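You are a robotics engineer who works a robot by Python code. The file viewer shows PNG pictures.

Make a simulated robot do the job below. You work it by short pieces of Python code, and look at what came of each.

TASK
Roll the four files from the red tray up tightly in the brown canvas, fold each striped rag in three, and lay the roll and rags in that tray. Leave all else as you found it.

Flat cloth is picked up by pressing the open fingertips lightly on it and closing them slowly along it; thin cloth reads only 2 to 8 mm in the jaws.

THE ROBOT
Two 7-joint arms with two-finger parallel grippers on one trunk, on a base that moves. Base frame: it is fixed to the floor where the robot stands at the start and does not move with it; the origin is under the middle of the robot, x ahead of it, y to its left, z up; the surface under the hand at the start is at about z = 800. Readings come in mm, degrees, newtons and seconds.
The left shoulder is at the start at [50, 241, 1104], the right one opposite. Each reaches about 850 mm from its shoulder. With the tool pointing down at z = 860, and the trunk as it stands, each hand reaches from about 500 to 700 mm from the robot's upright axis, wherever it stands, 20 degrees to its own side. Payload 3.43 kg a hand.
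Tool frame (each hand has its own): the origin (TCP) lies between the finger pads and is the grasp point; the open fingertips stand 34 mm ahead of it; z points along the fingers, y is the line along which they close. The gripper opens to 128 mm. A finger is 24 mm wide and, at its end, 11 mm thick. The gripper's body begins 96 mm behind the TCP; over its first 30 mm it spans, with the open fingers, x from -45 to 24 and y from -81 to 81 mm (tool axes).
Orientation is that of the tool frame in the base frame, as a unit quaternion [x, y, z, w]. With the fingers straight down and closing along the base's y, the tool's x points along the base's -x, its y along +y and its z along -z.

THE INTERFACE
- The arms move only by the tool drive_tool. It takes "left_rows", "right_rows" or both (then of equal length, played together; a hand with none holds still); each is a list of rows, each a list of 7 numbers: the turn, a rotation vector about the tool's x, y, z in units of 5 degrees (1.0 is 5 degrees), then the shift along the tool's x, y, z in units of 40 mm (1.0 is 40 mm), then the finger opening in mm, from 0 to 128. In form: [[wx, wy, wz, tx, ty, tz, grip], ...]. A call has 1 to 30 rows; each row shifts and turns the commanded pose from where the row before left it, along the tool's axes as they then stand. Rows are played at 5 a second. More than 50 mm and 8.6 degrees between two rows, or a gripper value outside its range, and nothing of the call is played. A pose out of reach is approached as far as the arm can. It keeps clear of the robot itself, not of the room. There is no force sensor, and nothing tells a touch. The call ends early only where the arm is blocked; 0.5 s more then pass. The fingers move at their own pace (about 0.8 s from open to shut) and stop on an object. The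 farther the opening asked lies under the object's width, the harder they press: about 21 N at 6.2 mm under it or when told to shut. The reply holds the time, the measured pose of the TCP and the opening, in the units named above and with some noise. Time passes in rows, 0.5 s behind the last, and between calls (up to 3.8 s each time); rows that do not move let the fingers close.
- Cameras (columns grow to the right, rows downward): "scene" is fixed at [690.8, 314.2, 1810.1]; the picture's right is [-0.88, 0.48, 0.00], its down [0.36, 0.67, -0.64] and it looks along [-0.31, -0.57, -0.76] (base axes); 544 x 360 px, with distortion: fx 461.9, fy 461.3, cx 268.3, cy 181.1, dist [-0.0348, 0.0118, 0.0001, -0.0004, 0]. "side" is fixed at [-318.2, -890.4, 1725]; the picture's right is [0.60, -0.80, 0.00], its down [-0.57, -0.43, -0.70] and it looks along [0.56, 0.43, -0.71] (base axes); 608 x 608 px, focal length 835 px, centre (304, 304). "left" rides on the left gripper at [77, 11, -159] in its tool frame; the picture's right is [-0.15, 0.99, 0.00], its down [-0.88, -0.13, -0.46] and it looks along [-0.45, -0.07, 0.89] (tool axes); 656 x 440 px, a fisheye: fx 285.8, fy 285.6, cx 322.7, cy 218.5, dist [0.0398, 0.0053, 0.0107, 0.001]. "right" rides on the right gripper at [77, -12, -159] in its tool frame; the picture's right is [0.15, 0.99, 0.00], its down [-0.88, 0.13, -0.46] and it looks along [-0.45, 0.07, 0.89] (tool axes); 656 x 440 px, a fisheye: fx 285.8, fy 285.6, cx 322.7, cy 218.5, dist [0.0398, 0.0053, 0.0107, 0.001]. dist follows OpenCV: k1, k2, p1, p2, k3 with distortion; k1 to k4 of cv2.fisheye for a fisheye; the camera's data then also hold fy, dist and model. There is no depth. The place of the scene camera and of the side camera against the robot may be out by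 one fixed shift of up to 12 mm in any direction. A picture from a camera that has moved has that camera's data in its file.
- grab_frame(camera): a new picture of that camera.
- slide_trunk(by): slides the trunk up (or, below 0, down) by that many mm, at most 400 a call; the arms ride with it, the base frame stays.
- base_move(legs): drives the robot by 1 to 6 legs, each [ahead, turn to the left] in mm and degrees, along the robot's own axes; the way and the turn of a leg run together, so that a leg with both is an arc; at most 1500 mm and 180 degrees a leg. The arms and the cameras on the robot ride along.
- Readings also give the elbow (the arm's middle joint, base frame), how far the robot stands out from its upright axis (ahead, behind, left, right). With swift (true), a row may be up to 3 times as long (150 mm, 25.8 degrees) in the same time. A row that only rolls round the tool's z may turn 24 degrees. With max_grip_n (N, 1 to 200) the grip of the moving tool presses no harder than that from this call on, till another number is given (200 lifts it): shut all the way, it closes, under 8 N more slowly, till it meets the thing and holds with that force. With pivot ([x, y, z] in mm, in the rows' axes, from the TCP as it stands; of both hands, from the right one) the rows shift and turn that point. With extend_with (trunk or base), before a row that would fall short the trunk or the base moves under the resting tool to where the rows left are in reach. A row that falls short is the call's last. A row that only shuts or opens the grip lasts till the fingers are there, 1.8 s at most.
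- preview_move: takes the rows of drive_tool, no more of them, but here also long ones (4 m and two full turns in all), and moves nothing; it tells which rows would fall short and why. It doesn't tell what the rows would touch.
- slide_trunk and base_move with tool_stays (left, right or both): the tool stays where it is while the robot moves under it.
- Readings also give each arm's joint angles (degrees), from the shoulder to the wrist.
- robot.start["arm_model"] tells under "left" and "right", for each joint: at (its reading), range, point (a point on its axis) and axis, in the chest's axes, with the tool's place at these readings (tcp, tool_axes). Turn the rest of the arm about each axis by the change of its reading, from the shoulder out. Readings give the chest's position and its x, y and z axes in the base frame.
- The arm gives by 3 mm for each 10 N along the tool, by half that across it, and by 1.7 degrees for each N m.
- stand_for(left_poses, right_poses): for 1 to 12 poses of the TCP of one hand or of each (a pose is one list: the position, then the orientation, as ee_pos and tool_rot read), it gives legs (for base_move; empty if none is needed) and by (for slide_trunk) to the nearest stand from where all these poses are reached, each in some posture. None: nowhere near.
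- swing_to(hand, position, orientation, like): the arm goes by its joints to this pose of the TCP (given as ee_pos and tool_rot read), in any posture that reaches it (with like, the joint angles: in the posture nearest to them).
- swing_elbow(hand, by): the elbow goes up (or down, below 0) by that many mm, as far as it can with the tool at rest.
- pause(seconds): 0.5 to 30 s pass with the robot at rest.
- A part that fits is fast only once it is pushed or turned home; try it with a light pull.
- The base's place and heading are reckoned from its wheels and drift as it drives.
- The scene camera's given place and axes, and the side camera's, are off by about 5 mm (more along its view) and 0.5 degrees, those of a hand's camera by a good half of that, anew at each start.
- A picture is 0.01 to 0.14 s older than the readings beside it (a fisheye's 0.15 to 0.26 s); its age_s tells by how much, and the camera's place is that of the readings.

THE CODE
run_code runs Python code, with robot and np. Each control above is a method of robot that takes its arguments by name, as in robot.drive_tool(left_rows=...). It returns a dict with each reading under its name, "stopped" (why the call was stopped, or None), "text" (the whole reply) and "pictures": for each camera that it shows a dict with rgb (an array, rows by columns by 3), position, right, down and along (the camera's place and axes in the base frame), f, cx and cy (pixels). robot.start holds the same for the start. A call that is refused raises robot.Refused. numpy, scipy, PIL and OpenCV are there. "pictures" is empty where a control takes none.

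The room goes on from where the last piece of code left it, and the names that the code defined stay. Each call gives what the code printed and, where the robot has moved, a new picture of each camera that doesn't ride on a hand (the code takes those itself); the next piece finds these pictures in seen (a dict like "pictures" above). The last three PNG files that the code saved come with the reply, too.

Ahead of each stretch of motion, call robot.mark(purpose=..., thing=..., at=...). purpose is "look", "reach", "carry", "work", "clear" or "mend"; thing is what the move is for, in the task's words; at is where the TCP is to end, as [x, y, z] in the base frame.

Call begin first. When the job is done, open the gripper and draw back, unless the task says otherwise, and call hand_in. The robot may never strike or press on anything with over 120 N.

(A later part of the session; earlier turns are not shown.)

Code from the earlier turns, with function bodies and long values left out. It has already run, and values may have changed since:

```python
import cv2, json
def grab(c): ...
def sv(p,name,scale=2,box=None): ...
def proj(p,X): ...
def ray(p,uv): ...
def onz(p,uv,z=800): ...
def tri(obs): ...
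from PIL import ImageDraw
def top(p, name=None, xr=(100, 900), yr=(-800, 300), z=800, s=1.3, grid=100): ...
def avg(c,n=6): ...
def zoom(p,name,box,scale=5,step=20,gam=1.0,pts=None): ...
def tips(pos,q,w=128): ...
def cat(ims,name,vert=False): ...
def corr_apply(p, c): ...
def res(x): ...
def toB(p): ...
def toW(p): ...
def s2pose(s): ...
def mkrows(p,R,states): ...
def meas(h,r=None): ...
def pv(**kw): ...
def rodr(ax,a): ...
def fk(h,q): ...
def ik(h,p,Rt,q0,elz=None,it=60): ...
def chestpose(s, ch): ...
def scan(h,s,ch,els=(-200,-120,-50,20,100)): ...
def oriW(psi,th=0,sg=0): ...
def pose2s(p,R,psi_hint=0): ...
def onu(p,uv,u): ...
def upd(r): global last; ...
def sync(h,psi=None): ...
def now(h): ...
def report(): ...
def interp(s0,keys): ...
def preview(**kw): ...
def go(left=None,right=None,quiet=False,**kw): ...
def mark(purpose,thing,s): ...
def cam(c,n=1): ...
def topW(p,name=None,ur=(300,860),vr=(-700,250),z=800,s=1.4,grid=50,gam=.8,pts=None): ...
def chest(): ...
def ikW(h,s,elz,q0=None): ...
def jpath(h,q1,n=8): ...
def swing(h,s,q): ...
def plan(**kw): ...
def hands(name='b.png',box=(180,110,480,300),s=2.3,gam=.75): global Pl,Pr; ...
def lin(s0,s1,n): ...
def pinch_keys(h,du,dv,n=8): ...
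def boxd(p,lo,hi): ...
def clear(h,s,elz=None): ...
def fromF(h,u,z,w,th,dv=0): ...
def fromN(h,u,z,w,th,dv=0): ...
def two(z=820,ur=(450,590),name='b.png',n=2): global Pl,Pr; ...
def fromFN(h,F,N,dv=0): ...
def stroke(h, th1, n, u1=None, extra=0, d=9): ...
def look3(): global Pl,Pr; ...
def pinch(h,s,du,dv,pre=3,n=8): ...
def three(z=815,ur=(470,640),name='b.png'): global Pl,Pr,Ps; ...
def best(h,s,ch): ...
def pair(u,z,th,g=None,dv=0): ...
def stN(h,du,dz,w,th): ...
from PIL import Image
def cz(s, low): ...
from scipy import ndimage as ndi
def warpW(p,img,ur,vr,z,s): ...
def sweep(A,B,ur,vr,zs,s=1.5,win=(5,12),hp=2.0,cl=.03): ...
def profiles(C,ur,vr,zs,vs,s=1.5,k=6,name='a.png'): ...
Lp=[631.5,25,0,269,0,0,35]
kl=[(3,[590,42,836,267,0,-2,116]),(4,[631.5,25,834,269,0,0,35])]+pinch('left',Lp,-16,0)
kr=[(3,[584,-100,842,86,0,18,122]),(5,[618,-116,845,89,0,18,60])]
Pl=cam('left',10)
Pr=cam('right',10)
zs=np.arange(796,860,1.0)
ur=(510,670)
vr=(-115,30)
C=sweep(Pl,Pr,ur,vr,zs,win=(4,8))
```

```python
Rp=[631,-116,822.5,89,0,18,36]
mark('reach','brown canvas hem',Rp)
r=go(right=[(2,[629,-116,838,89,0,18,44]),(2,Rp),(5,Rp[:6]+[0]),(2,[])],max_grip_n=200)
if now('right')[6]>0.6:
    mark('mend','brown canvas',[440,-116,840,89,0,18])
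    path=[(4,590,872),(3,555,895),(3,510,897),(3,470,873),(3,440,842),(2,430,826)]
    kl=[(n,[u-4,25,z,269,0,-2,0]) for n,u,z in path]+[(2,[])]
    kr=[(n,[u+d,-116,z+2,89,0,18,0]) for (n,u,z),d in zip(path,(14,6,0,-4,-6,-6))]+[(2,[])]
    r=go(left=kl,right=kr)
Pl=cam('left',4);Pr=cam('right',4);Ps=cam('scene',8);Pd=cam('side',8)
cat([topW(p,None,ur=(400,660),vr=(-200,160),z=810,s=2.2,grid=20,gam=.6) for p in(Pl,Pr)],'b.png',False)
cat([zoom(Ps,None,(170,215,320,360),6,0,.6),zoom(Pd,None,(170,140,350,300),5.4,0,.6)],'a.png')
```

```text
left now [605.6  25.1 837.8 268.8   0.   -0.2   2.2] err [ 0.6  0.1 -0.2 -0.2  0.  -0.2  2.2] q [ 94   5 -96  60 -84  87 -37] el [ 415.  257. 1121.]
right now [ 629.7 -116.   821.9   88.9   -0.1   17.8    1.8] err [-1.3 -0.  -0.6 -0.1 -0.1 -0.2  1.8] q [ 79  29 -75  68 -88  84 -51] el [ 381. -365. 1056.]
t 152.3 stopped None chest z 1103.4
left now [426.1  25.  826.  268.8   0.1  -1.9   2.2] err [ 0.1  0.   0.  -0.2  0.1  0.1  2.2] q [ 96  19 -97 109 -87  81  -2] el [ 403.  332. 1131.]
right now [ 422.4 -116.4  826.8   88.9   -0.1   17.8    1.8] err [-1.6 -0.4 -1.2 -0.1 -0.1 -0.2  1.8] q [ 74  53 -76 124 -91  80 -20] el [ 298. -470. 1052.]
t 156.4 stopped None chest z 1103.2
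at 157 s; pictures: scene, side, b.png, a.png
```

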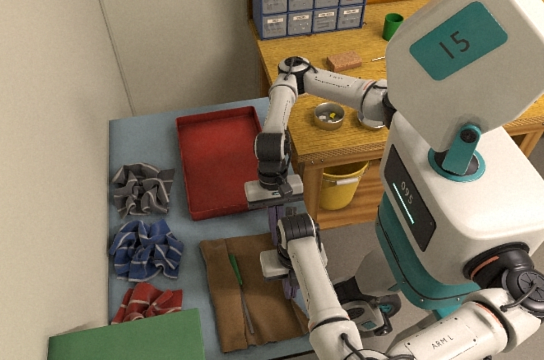

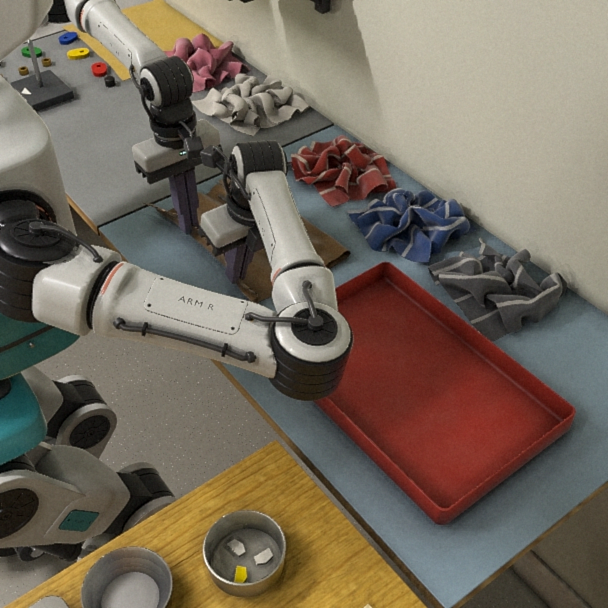

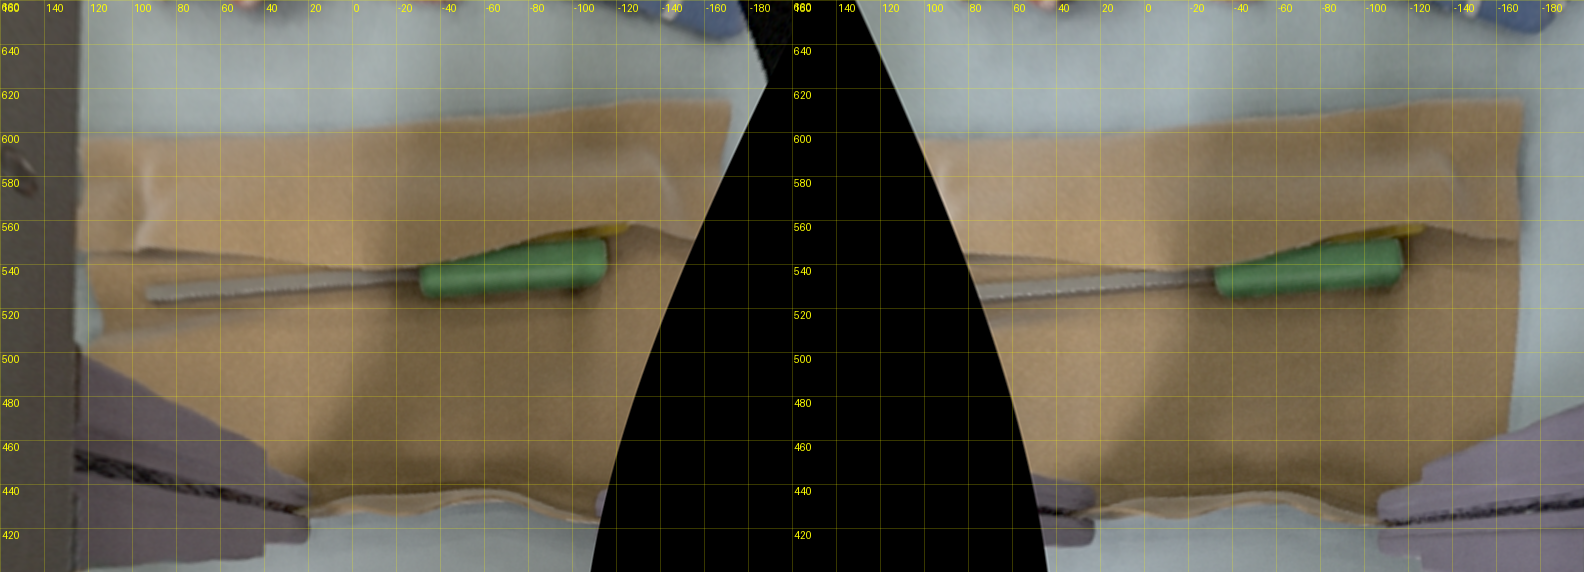

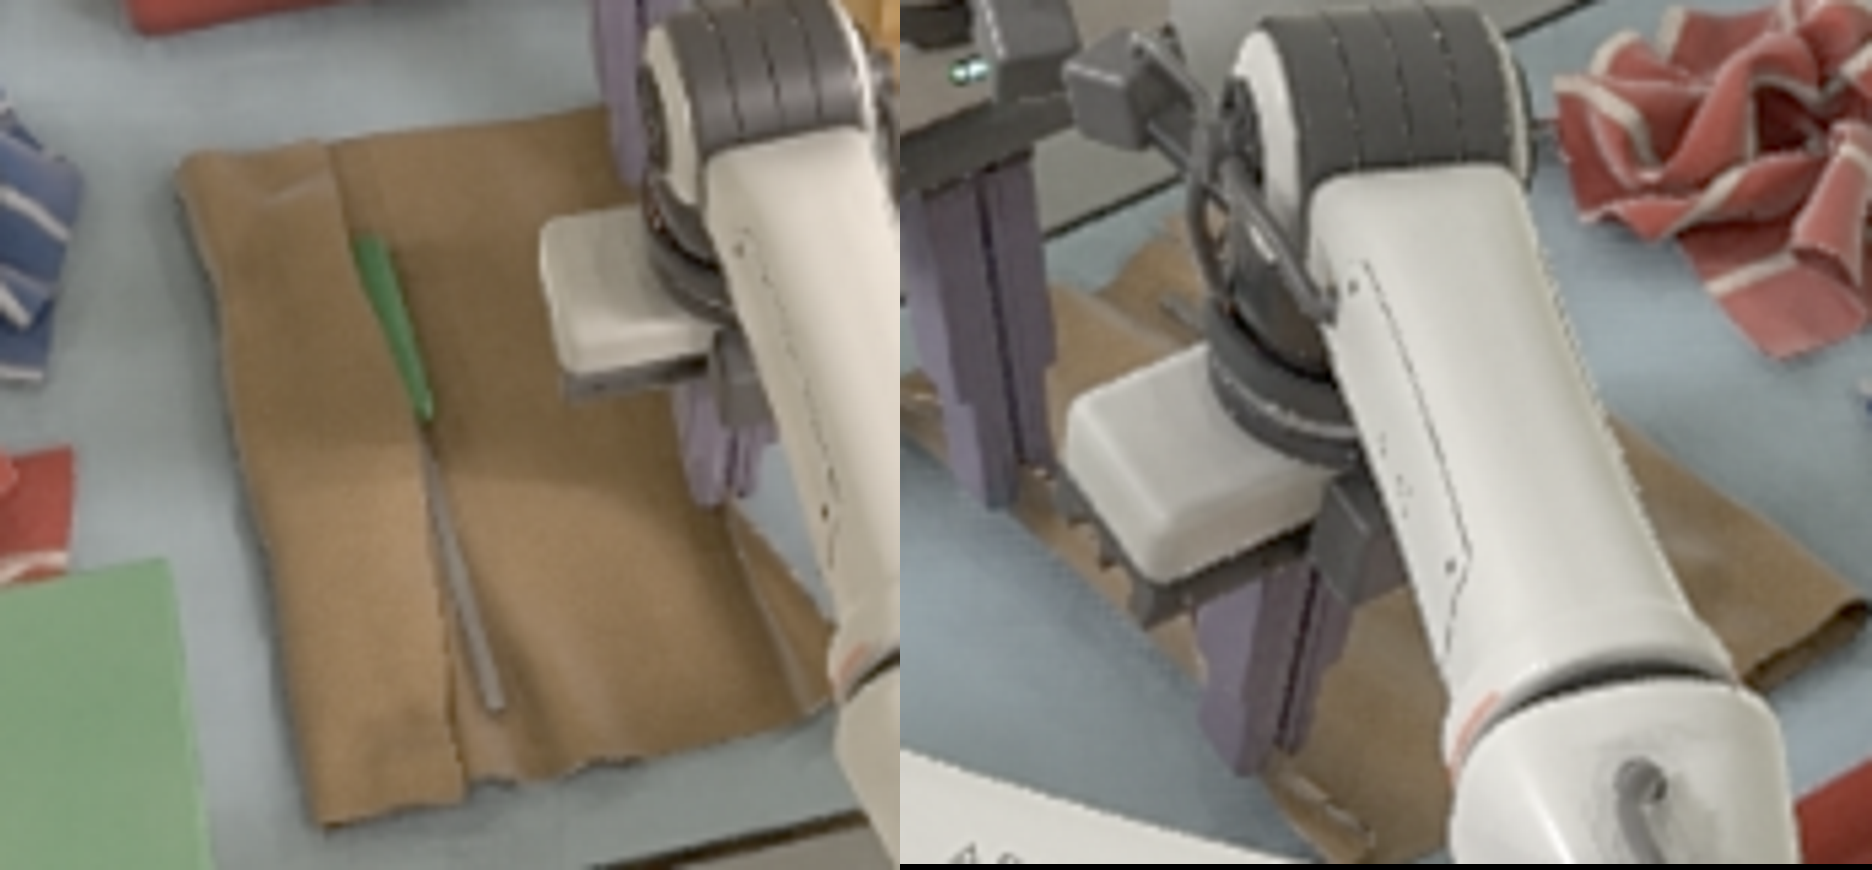

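```python
Pl=cam('left',20);Pr=cam('right',20)
zs=np.arange(794,836,1.0);ur=(450,630);vr=(-160,110)
C=sweep(Pl,Pr,ur,vr,zs,win=(3,10))
profiles(C,ur,vr,zs,(70,40,0,-60,-110,-145),k=5)
cat([topW(Pl,None,ur=(480,630),vr=(-180,135),z=808,s=5,grid=0,gam=.6),topW(Pr,None,ur=(480,630),vr=(-180,135),z=808,s=5,grid=20,gam=.6)],'b.png',True)
```

```text
at 157 s; pictures: a.png, b.png
```

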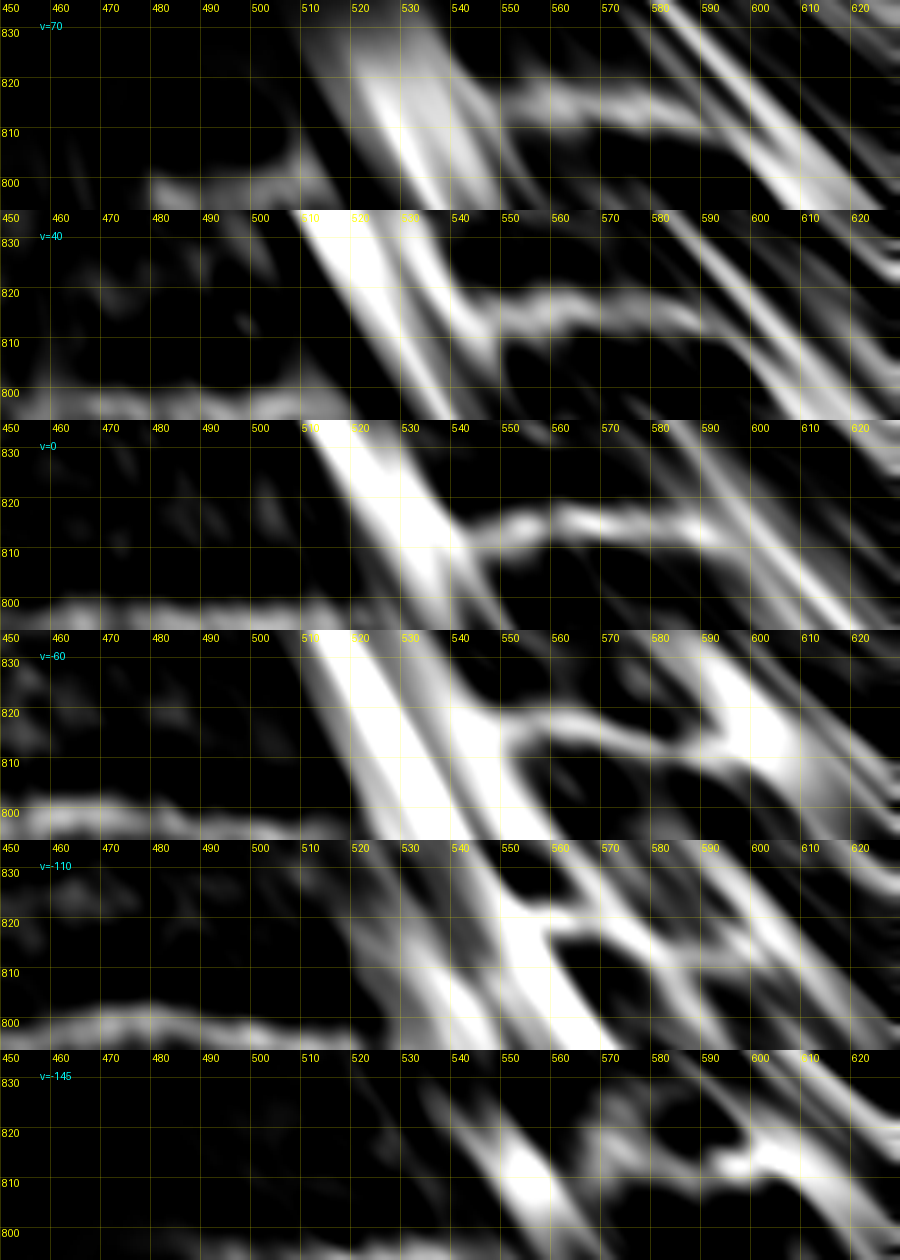

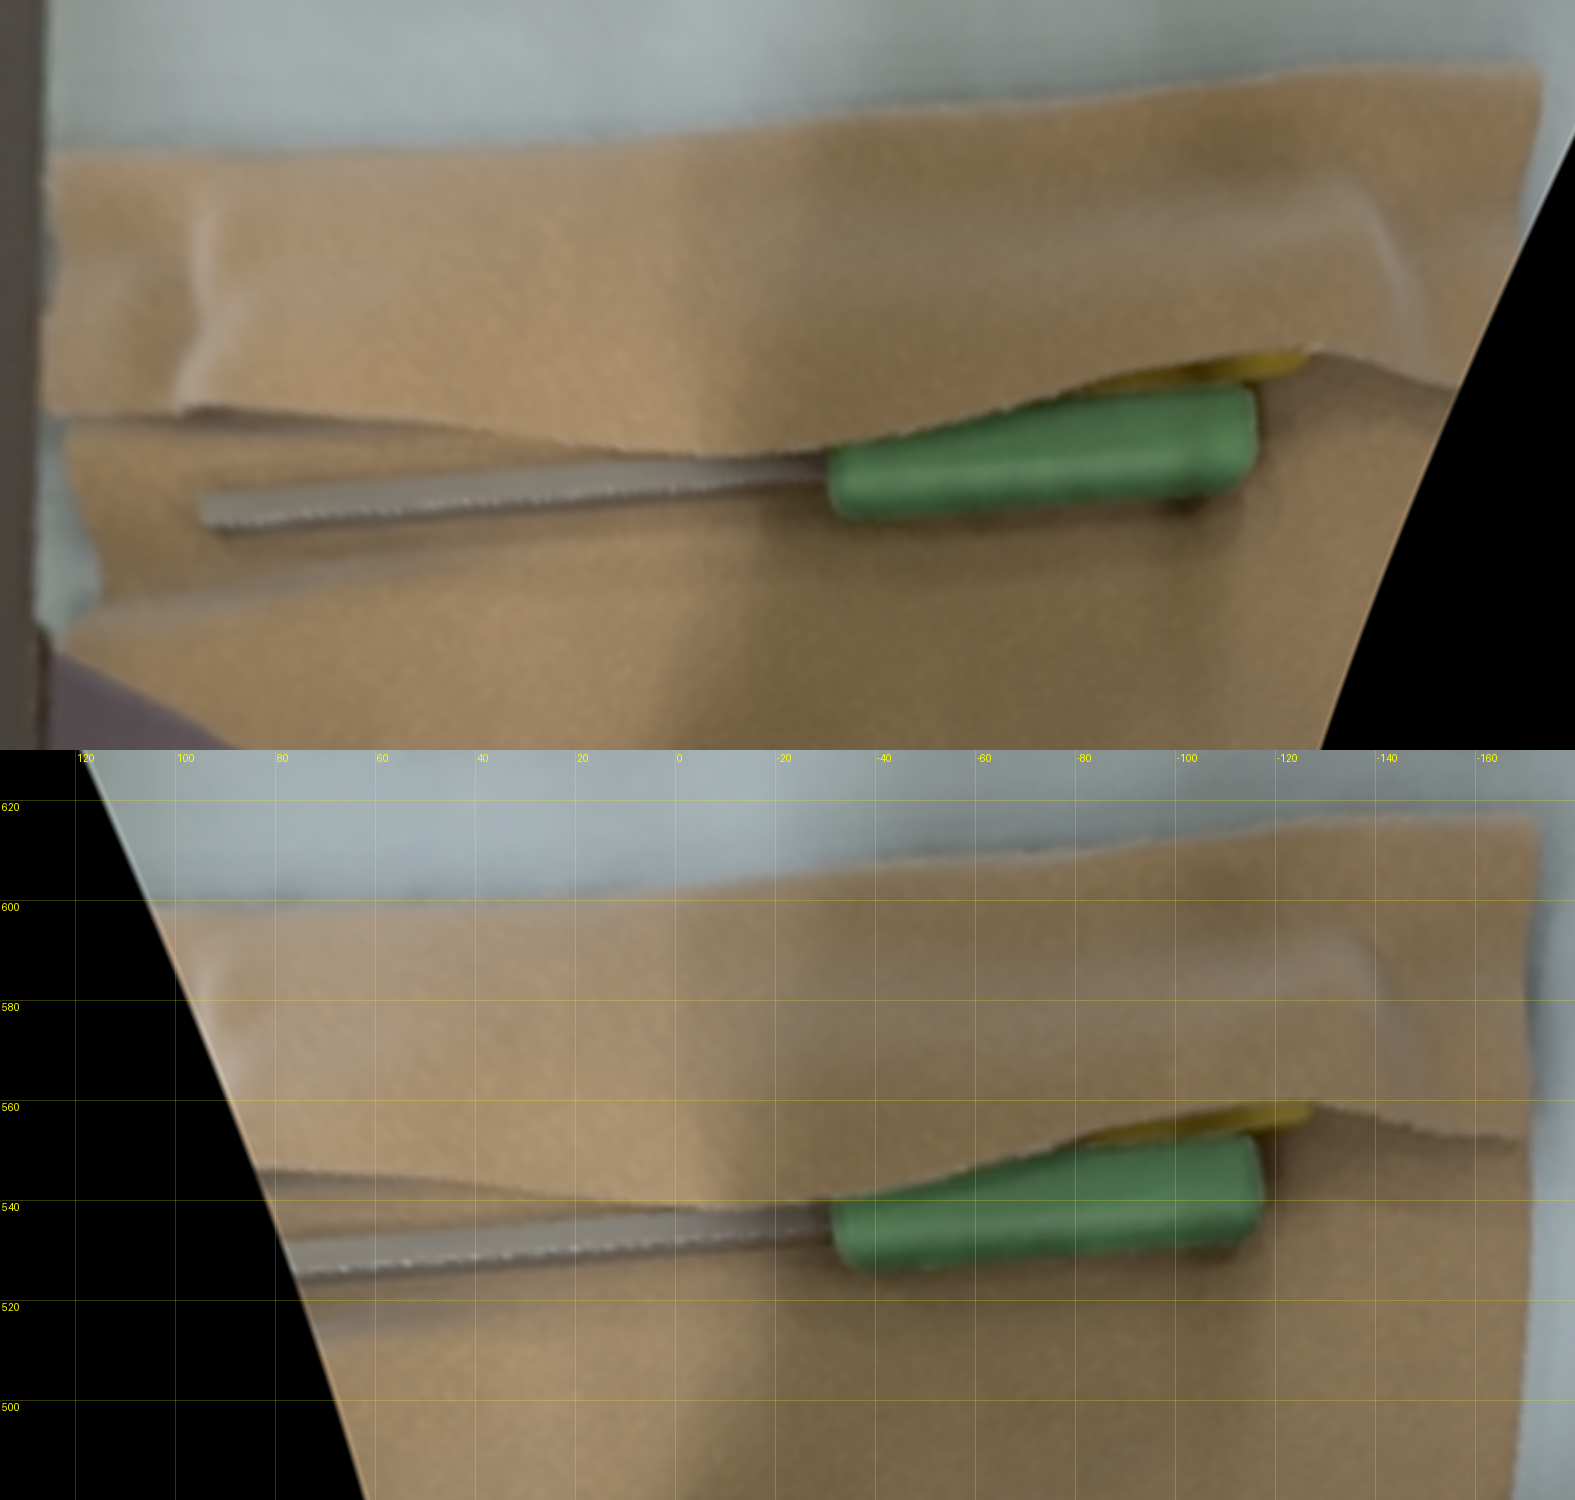

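```python
L1=[381,25,816,269,-6,-2,0]; R1=[362,-116,819,89,-6,18,0]
print(clear('left',L1),clear('right',R1))
mark('mend','brown canvas',L1)
preview(left=[(7,L1)],right=[(7,R1)])
r=go(left=[(8,L1),(1,[])],right=[(8,R1),(1,[])],quiet=True)
L2=[372,25,822,269,-6,-2,44]; R2=[354,-116,824,89,-6,18,36]
L3=[400,30,870,269,0,-2,40]; R3=[385,-116,872,89,0,18,40]
L4=[520,40,862,269,0,-2,36]; R4=[505,-108,865,89,0,18,44]
mark('reach','inner flap of the canvas',L4)
r=go(left=[(3,L2),(3,L3),(5,L4),(2,[])],right=[(3,R2),(3,R3),(5,R4),(2,[])])
Pl=cam('left',10);Pr=cam('right',10);Ps=cam('scene',6)
zs=np.arange(794,836,1.0);ur=(440,600);vr=(-120,90)
C=sweep(Pl,Pr,ur,vr,zs,win=(3,8))
profiles(C,ur,vr,zs,(45,20,-10,-60),k=5)
cat([topW(p,None,ur=(310,600),vr=(-200,160),z=808,s=2.4,grid=20,gam=.6) for p in(Pl,Pr)],'b.png',False)
```

```text
{'shelf': 162, 'wall': 363, 'lowz': 935, 'err': 0.0, 'margin': (31, 4), 'q': [96, 19, -99, 112, -82, 79, 1]} {'shelf': 315, 'wall': 382, 'lowz': 919, 'err': 0.0, 'margin': (12, 4), 'q': [73, 56, -77, 131, -88, 79, -15]}
7 rows: ['every row is in reach']
left now [520.1  40.5 861.6 268.8   0.1  -2.1  36.4] err [ 0.1  0.5 -0.4 -0.2  0.1 -0.1  0.4] q [ 97  18 -94  90 -82  86 -20] el [ 403.  328. 1140.]
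right now [ 504.2 -107.8  864.4   88.9    0.1   18.1   43.8] err [-0.8  0.2 -0.6 -0.1  0.1  0.1 -0.2] q [ 80  44 -73 105 -86  85 -29] el [ 337. -435. 1066.]
t 161.2 stopped None chest z 1103.1
at 161 s; pictures: scene, side, a.png, b.png
```

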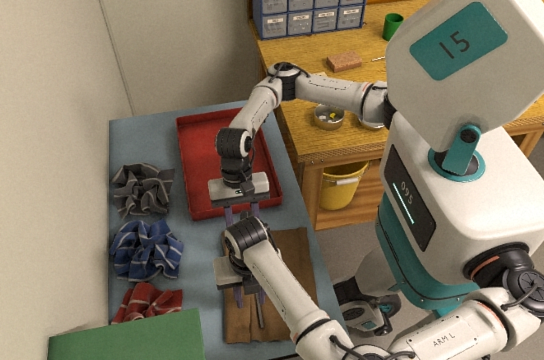

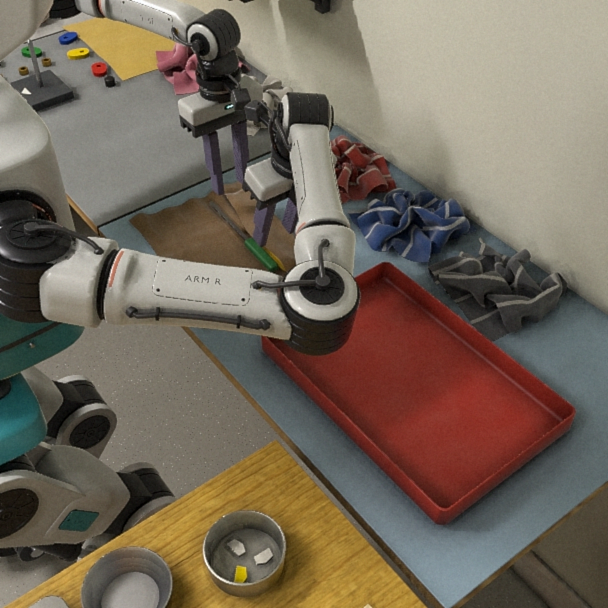

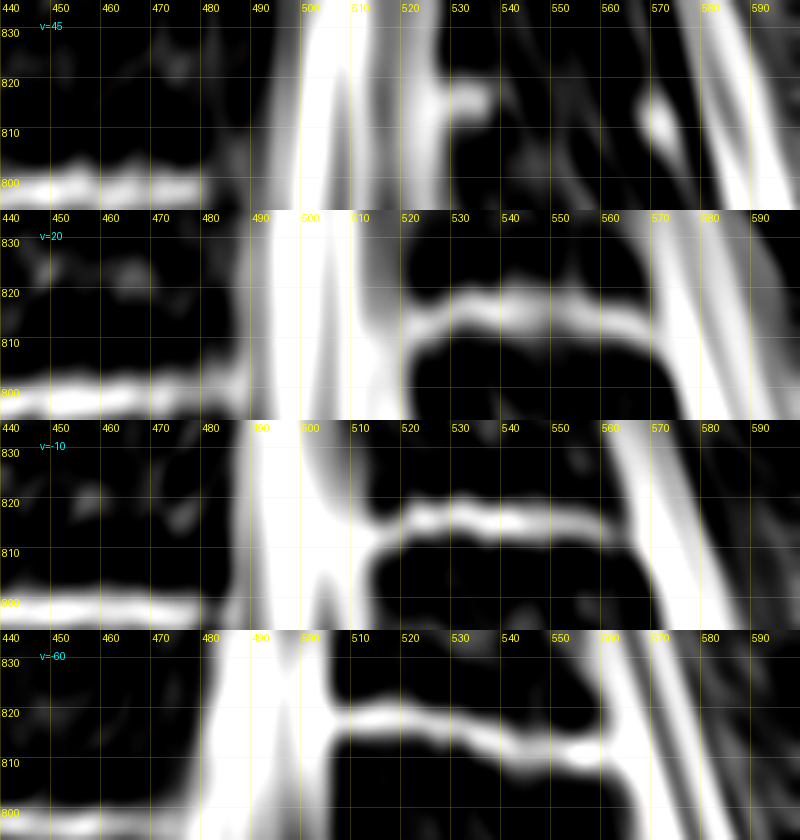

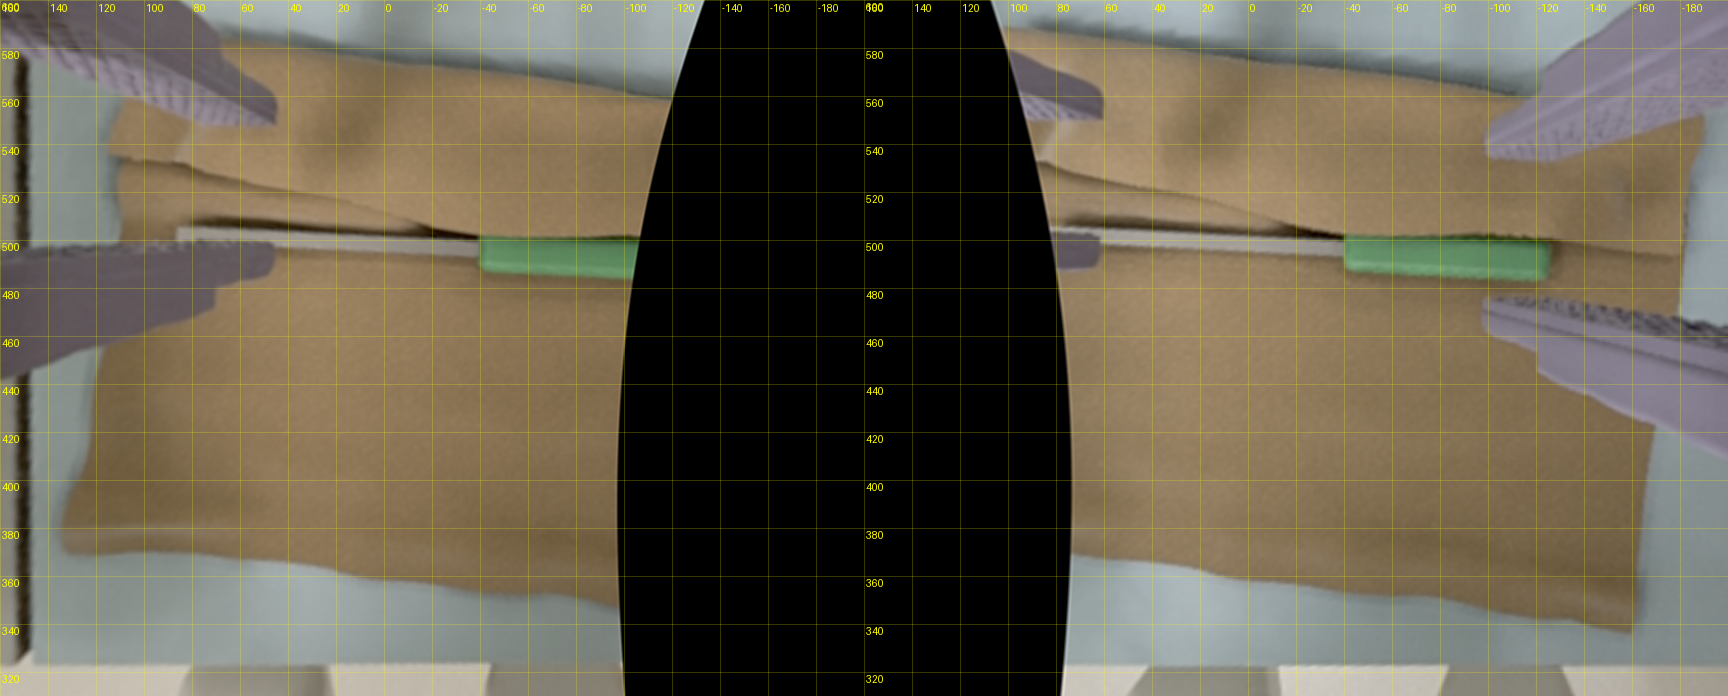

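```python
Lp=[547,42,816.6,263,0,-2,32]
mark('reach','inner flap of the canvas',Lp)
r=go(left=[(3,[547,42,835,263,0,-2,32])]+pinch('left',Lp,0,0,pre=2,n=7),max_grip_n=200)
if 0.8<now('left')[6]<6:
    r=go(left=[(4,[568,40,842,263,0,-2,0]),(2,[])])
Pl=cam('left',4);Pr=cam('right',4);Ps=cam('scene',6);Pd=cam('side',6)
cat([topW(p,None,ur=(450,620),vr=(-200,160),z=812,s=2.4,grid=20,gam=.6) for p in(Pl,Pr)],'b.png',False)
cat([zoom(Ps,None,(170,215,320,360),6,0,.6),zoom(Pd,None,(170,140,350,300),5.4,0,.6)],'a.png')
```

```text
left now [546.9  42.2 816.8 262.9   0.   -2.3   2.8] err [-0.1  0.2  0.2 -0.1  0.  -0.3  2.8] q [ 92  16 -97  83 -86  82 -31] el [ 407.  318. 1114.]
right now [ 503.9 -108.   864.4   88.9    0.1   18.1   43.8] err [-1.1  0.  -0.6 -0.1  0.1  0.1 -0.2] q [ 80  44 -73 105 -86  85 -29] el [ 336. -435. 1066.]
t 170.3 stopped None chest z 1103.1
left now [568.4  40.5 841.6 262.9   0.   -2.3   2.8] err [ 0.4  0.5 -0.4 -0.1  0.  -0.3  2.8] q [ 94  14 -95  76 -84  85 -35] el [ 410.  306. 1124.]
right now [ 504.  -107.8  864.4   88.9    0.1   18.1   43.8] err [-1.   0.2 -0.6 -0.1  0.1  0.1 -0.2] q [ 80  44 -73 105 -86  85 -29] el [ 336. -435. 1066.]
t 171.6 stopped None chest z 1103.1
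at 172 s; pictures: scene, side, b.png, a.png
```

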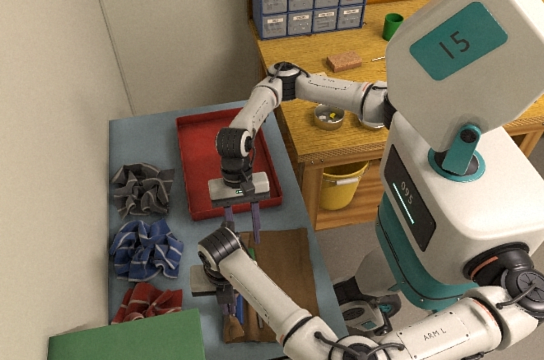

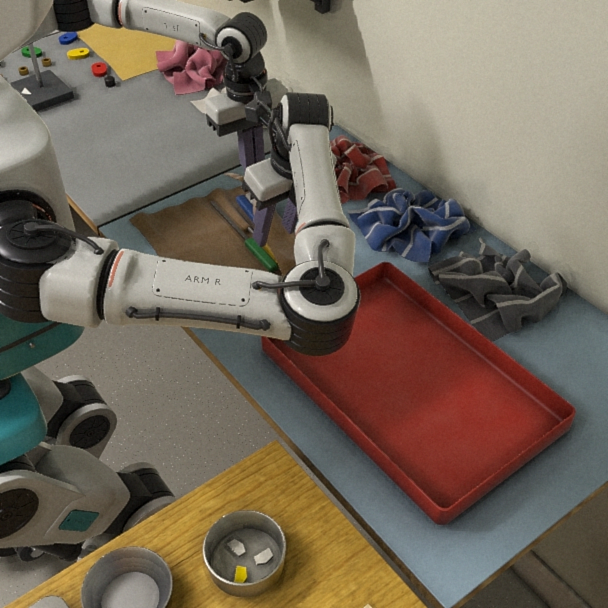

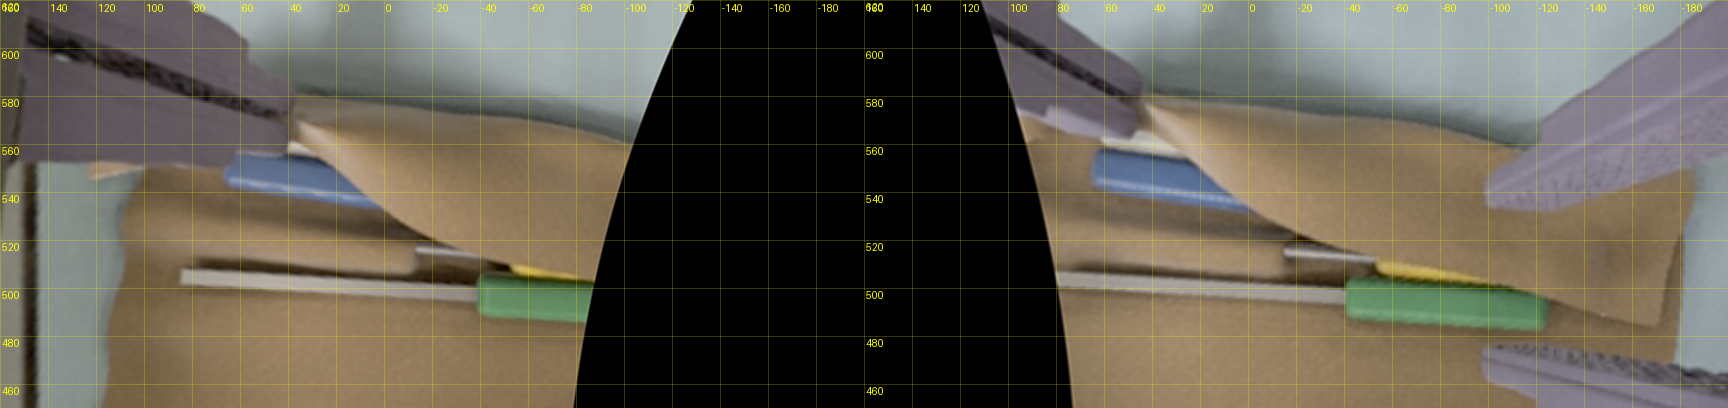

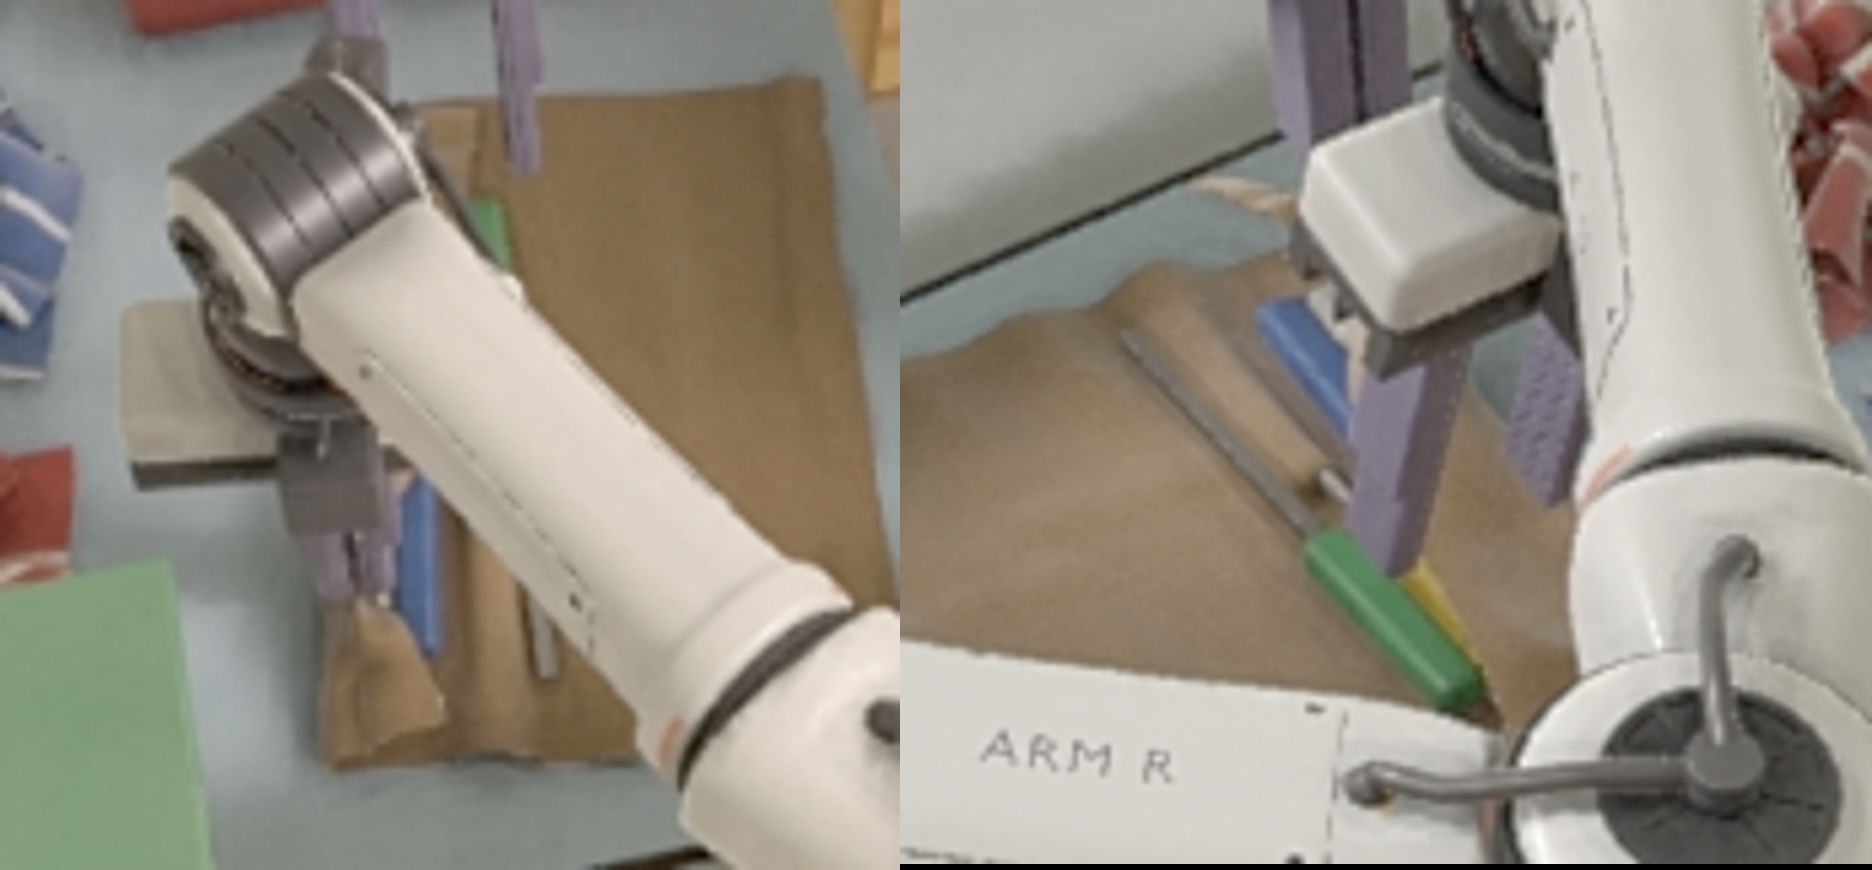

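```python
Rp=[503,-159,805.3,83,0,6,50]
mark('reach','inner flap of the canvas',Rp)
Re=[528,-162,806,83,0,6,0]
r=go(right=[(4,[503,-159,836,83,0,6,50]),(3,Rp),(1,[])]+lin(Rp,Re,7)+[(2,[])],max_grip_n=200)
if 0.8<now('right')[6]<6:
    r=go(right=[(4,[546,-164,838,83,0,6,0]),(2,[])])
Pl=cam('left',4);Pr=cam('right',4);Ps=cam('scene',6);Pd=cam('side',6)
cat([topW(p,None,ur=(450,620),vr=(-220,160),z=812,s=2.3,grid=20,gam=.6) for p in(Pl,Pr)],'b.png',False)
cat([zoom(Ps,None,(170,215,320,360),6,0,.6),zoom(Pd,None,(170,140,350,300),5.4,0,.6)],'a.png')
```

```text
left now [568.4  40.6 841.4 262.9   0.   -2.3   2.8] err [ 0.4  0.6 -0.6 -0.1  0.  -0.3  2.8] q [ 94  14 -95  76 -84  85 -35] el [ 410.  306. 1124.]
right now [ 526.9 -161.7  805.2   83.     0.1    5.9    2.8] err [-1.1  0.3 -0.8 -0.   0.1 -0.1  2.8] q [ 78  42 -80  99 -95  89 -27] el [ 343. -426. 1057.]
t 175.1 stopped None chest z 1103.1
left now [568.4  40.4 841.6 262.9   0.   -2.3   2.8] err [ 0.4  0.4 -0.4 -0.1  0.  -0.3  2.8] q [ 94  14 -95  76 -84  85 -35] el [ 410.  306. 1125.]
right now [ 544.7 -163.6  837.4   83.     0.1    5.9    2.8] err [-1.3  0.4 -0.6 -0.   0.1 -0.1  2.8] q [ 82  40 -79  95 -92  92 -29] el [ 351. -419. 1075.]
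t 176.4 stopped None chest z 1103.6
at 176 s; pictures: scene, side, b.png, a.png
```

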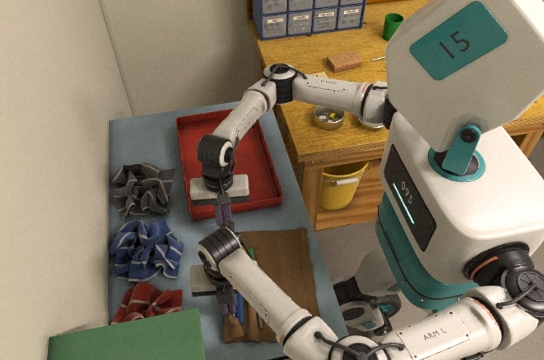

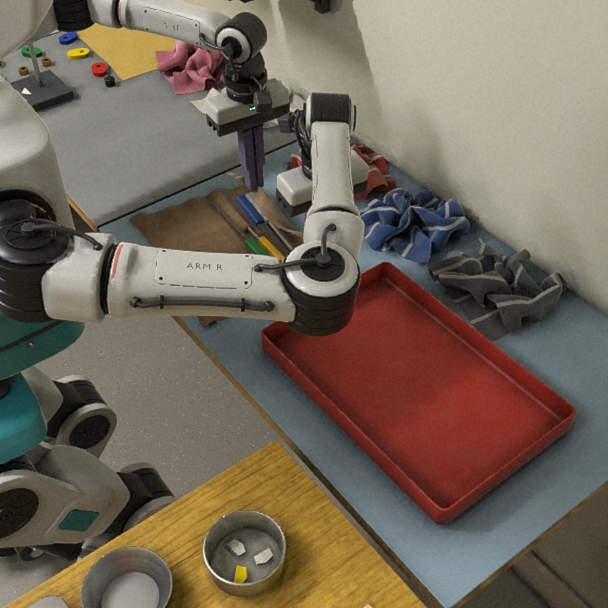

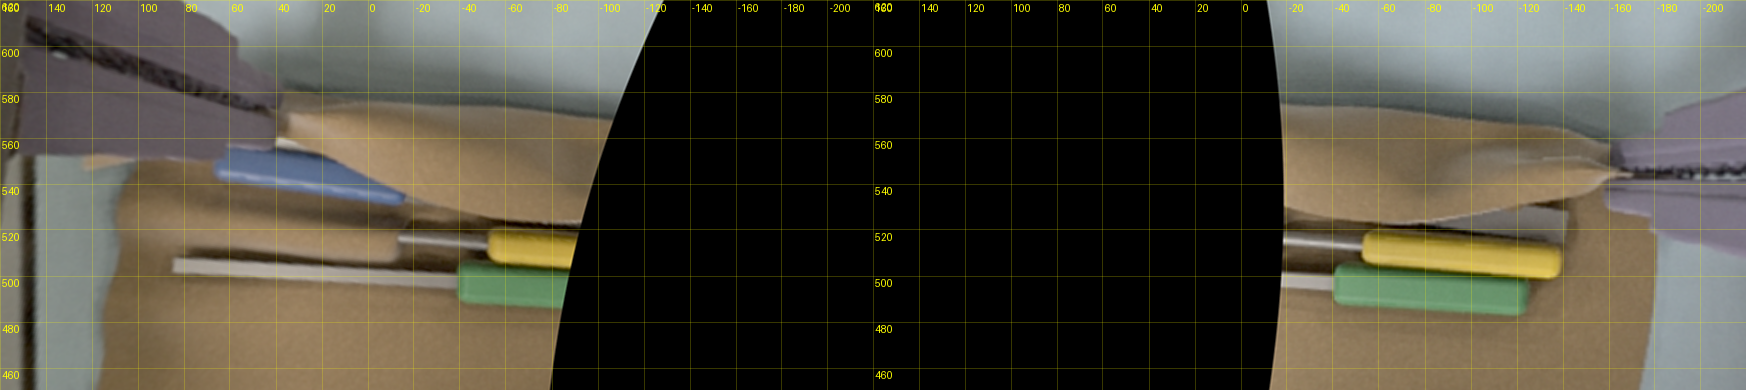

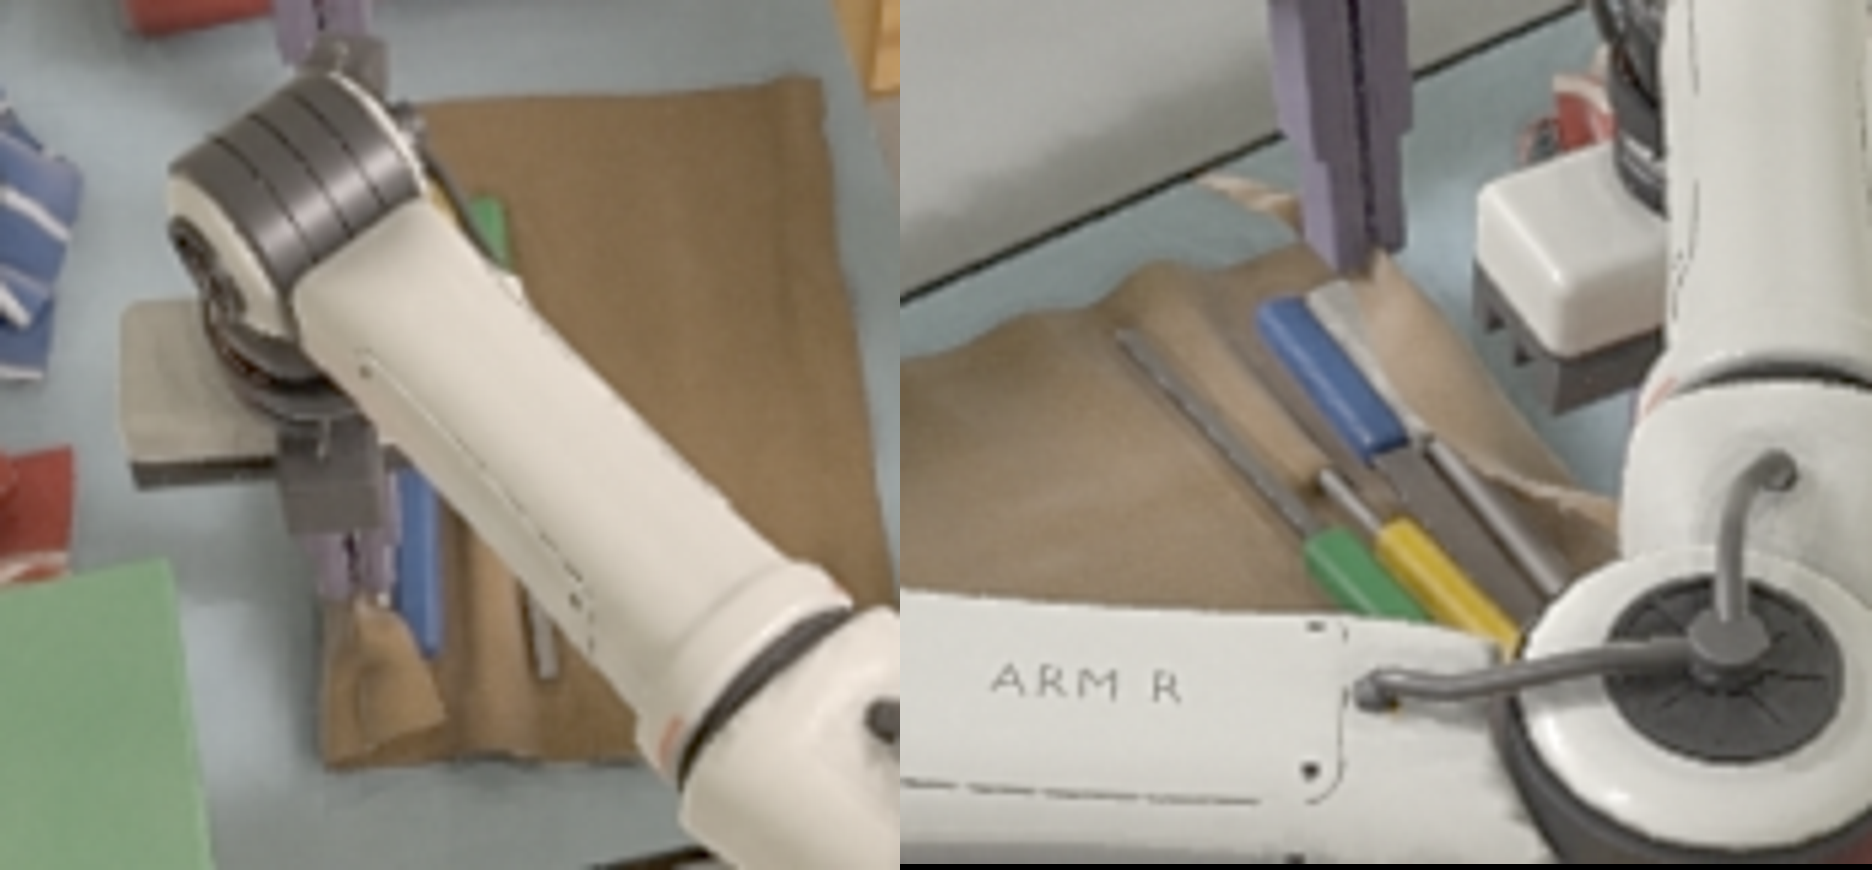

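```python
L1=[596,38,838,263,0,-1,0]; L2=[606,37,822,263,0,0,0]
print(clear('left',L2))
R1=[572,-166,834,83,0,6,0]; R2=[586,-167,816,83,-4,6,0]; R3=[598,-168,815,83,-4,6,26]; R4=[620,-170,818,83,-4,6,26]
R5=[600,-165,862,83,0,8,30]; R6=[512,-138,850,84,0,10,30]
mark('mend','inner flap of the canvas',R2)
r=go(left=[(3,L1),(3,L2)],right=[(3,R1),(3,R2),(3,R3),(3,R4)],quiet=True)
mark('reach','yellow file',R6)
r=go(right=[(3,R5),(5,R6),(2,[])])
Pl=cam('left',6);Pr=cam('right',6);Ps=cam('scene',6);Pd=cam('side',6)
cat([topW(p,None,ur=(460,660),vr=(-200,120),z=812,s=2.8,grid=20,gam=.6) for p in(Pl,Pr)],'b.png',False)
cat([zoom(Ps,None,(170,215,320,360),6,0,.6),zoom(Pd,None,(170,140,350,300),5.4,0,.6)],'a.png')
```

```text
{'shelf': 40, 'wall': 150, 'lowz': 952, 'err': 0.0, 'margin': (29, 2), 'q': [95, 7, -101, 62, -81, 83, -43]}
left now [606.4  37.4 822.1 262.9  -0.1  -0.1   2.8] err [ 0.4  0.4  0.1 -0.1 -0.1 -0.1  2.8] q [ 92   7 -96  62 -85  86 -43] el [ 415.  269. 1113.]
right now [ 510.8 -137.7  849.    83.9   -0.1   10.    29.6] err [-1.2  0.3 -1.  -0.1 -0.1  0.  -0.4] q [ 81  43 -77 103 -90  90 -24] el [ 343. -429. 1071.]
t 181.3 stopped None chest z 1103.6
at 182 s; pictures: scene, side, b.png, a.png
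```

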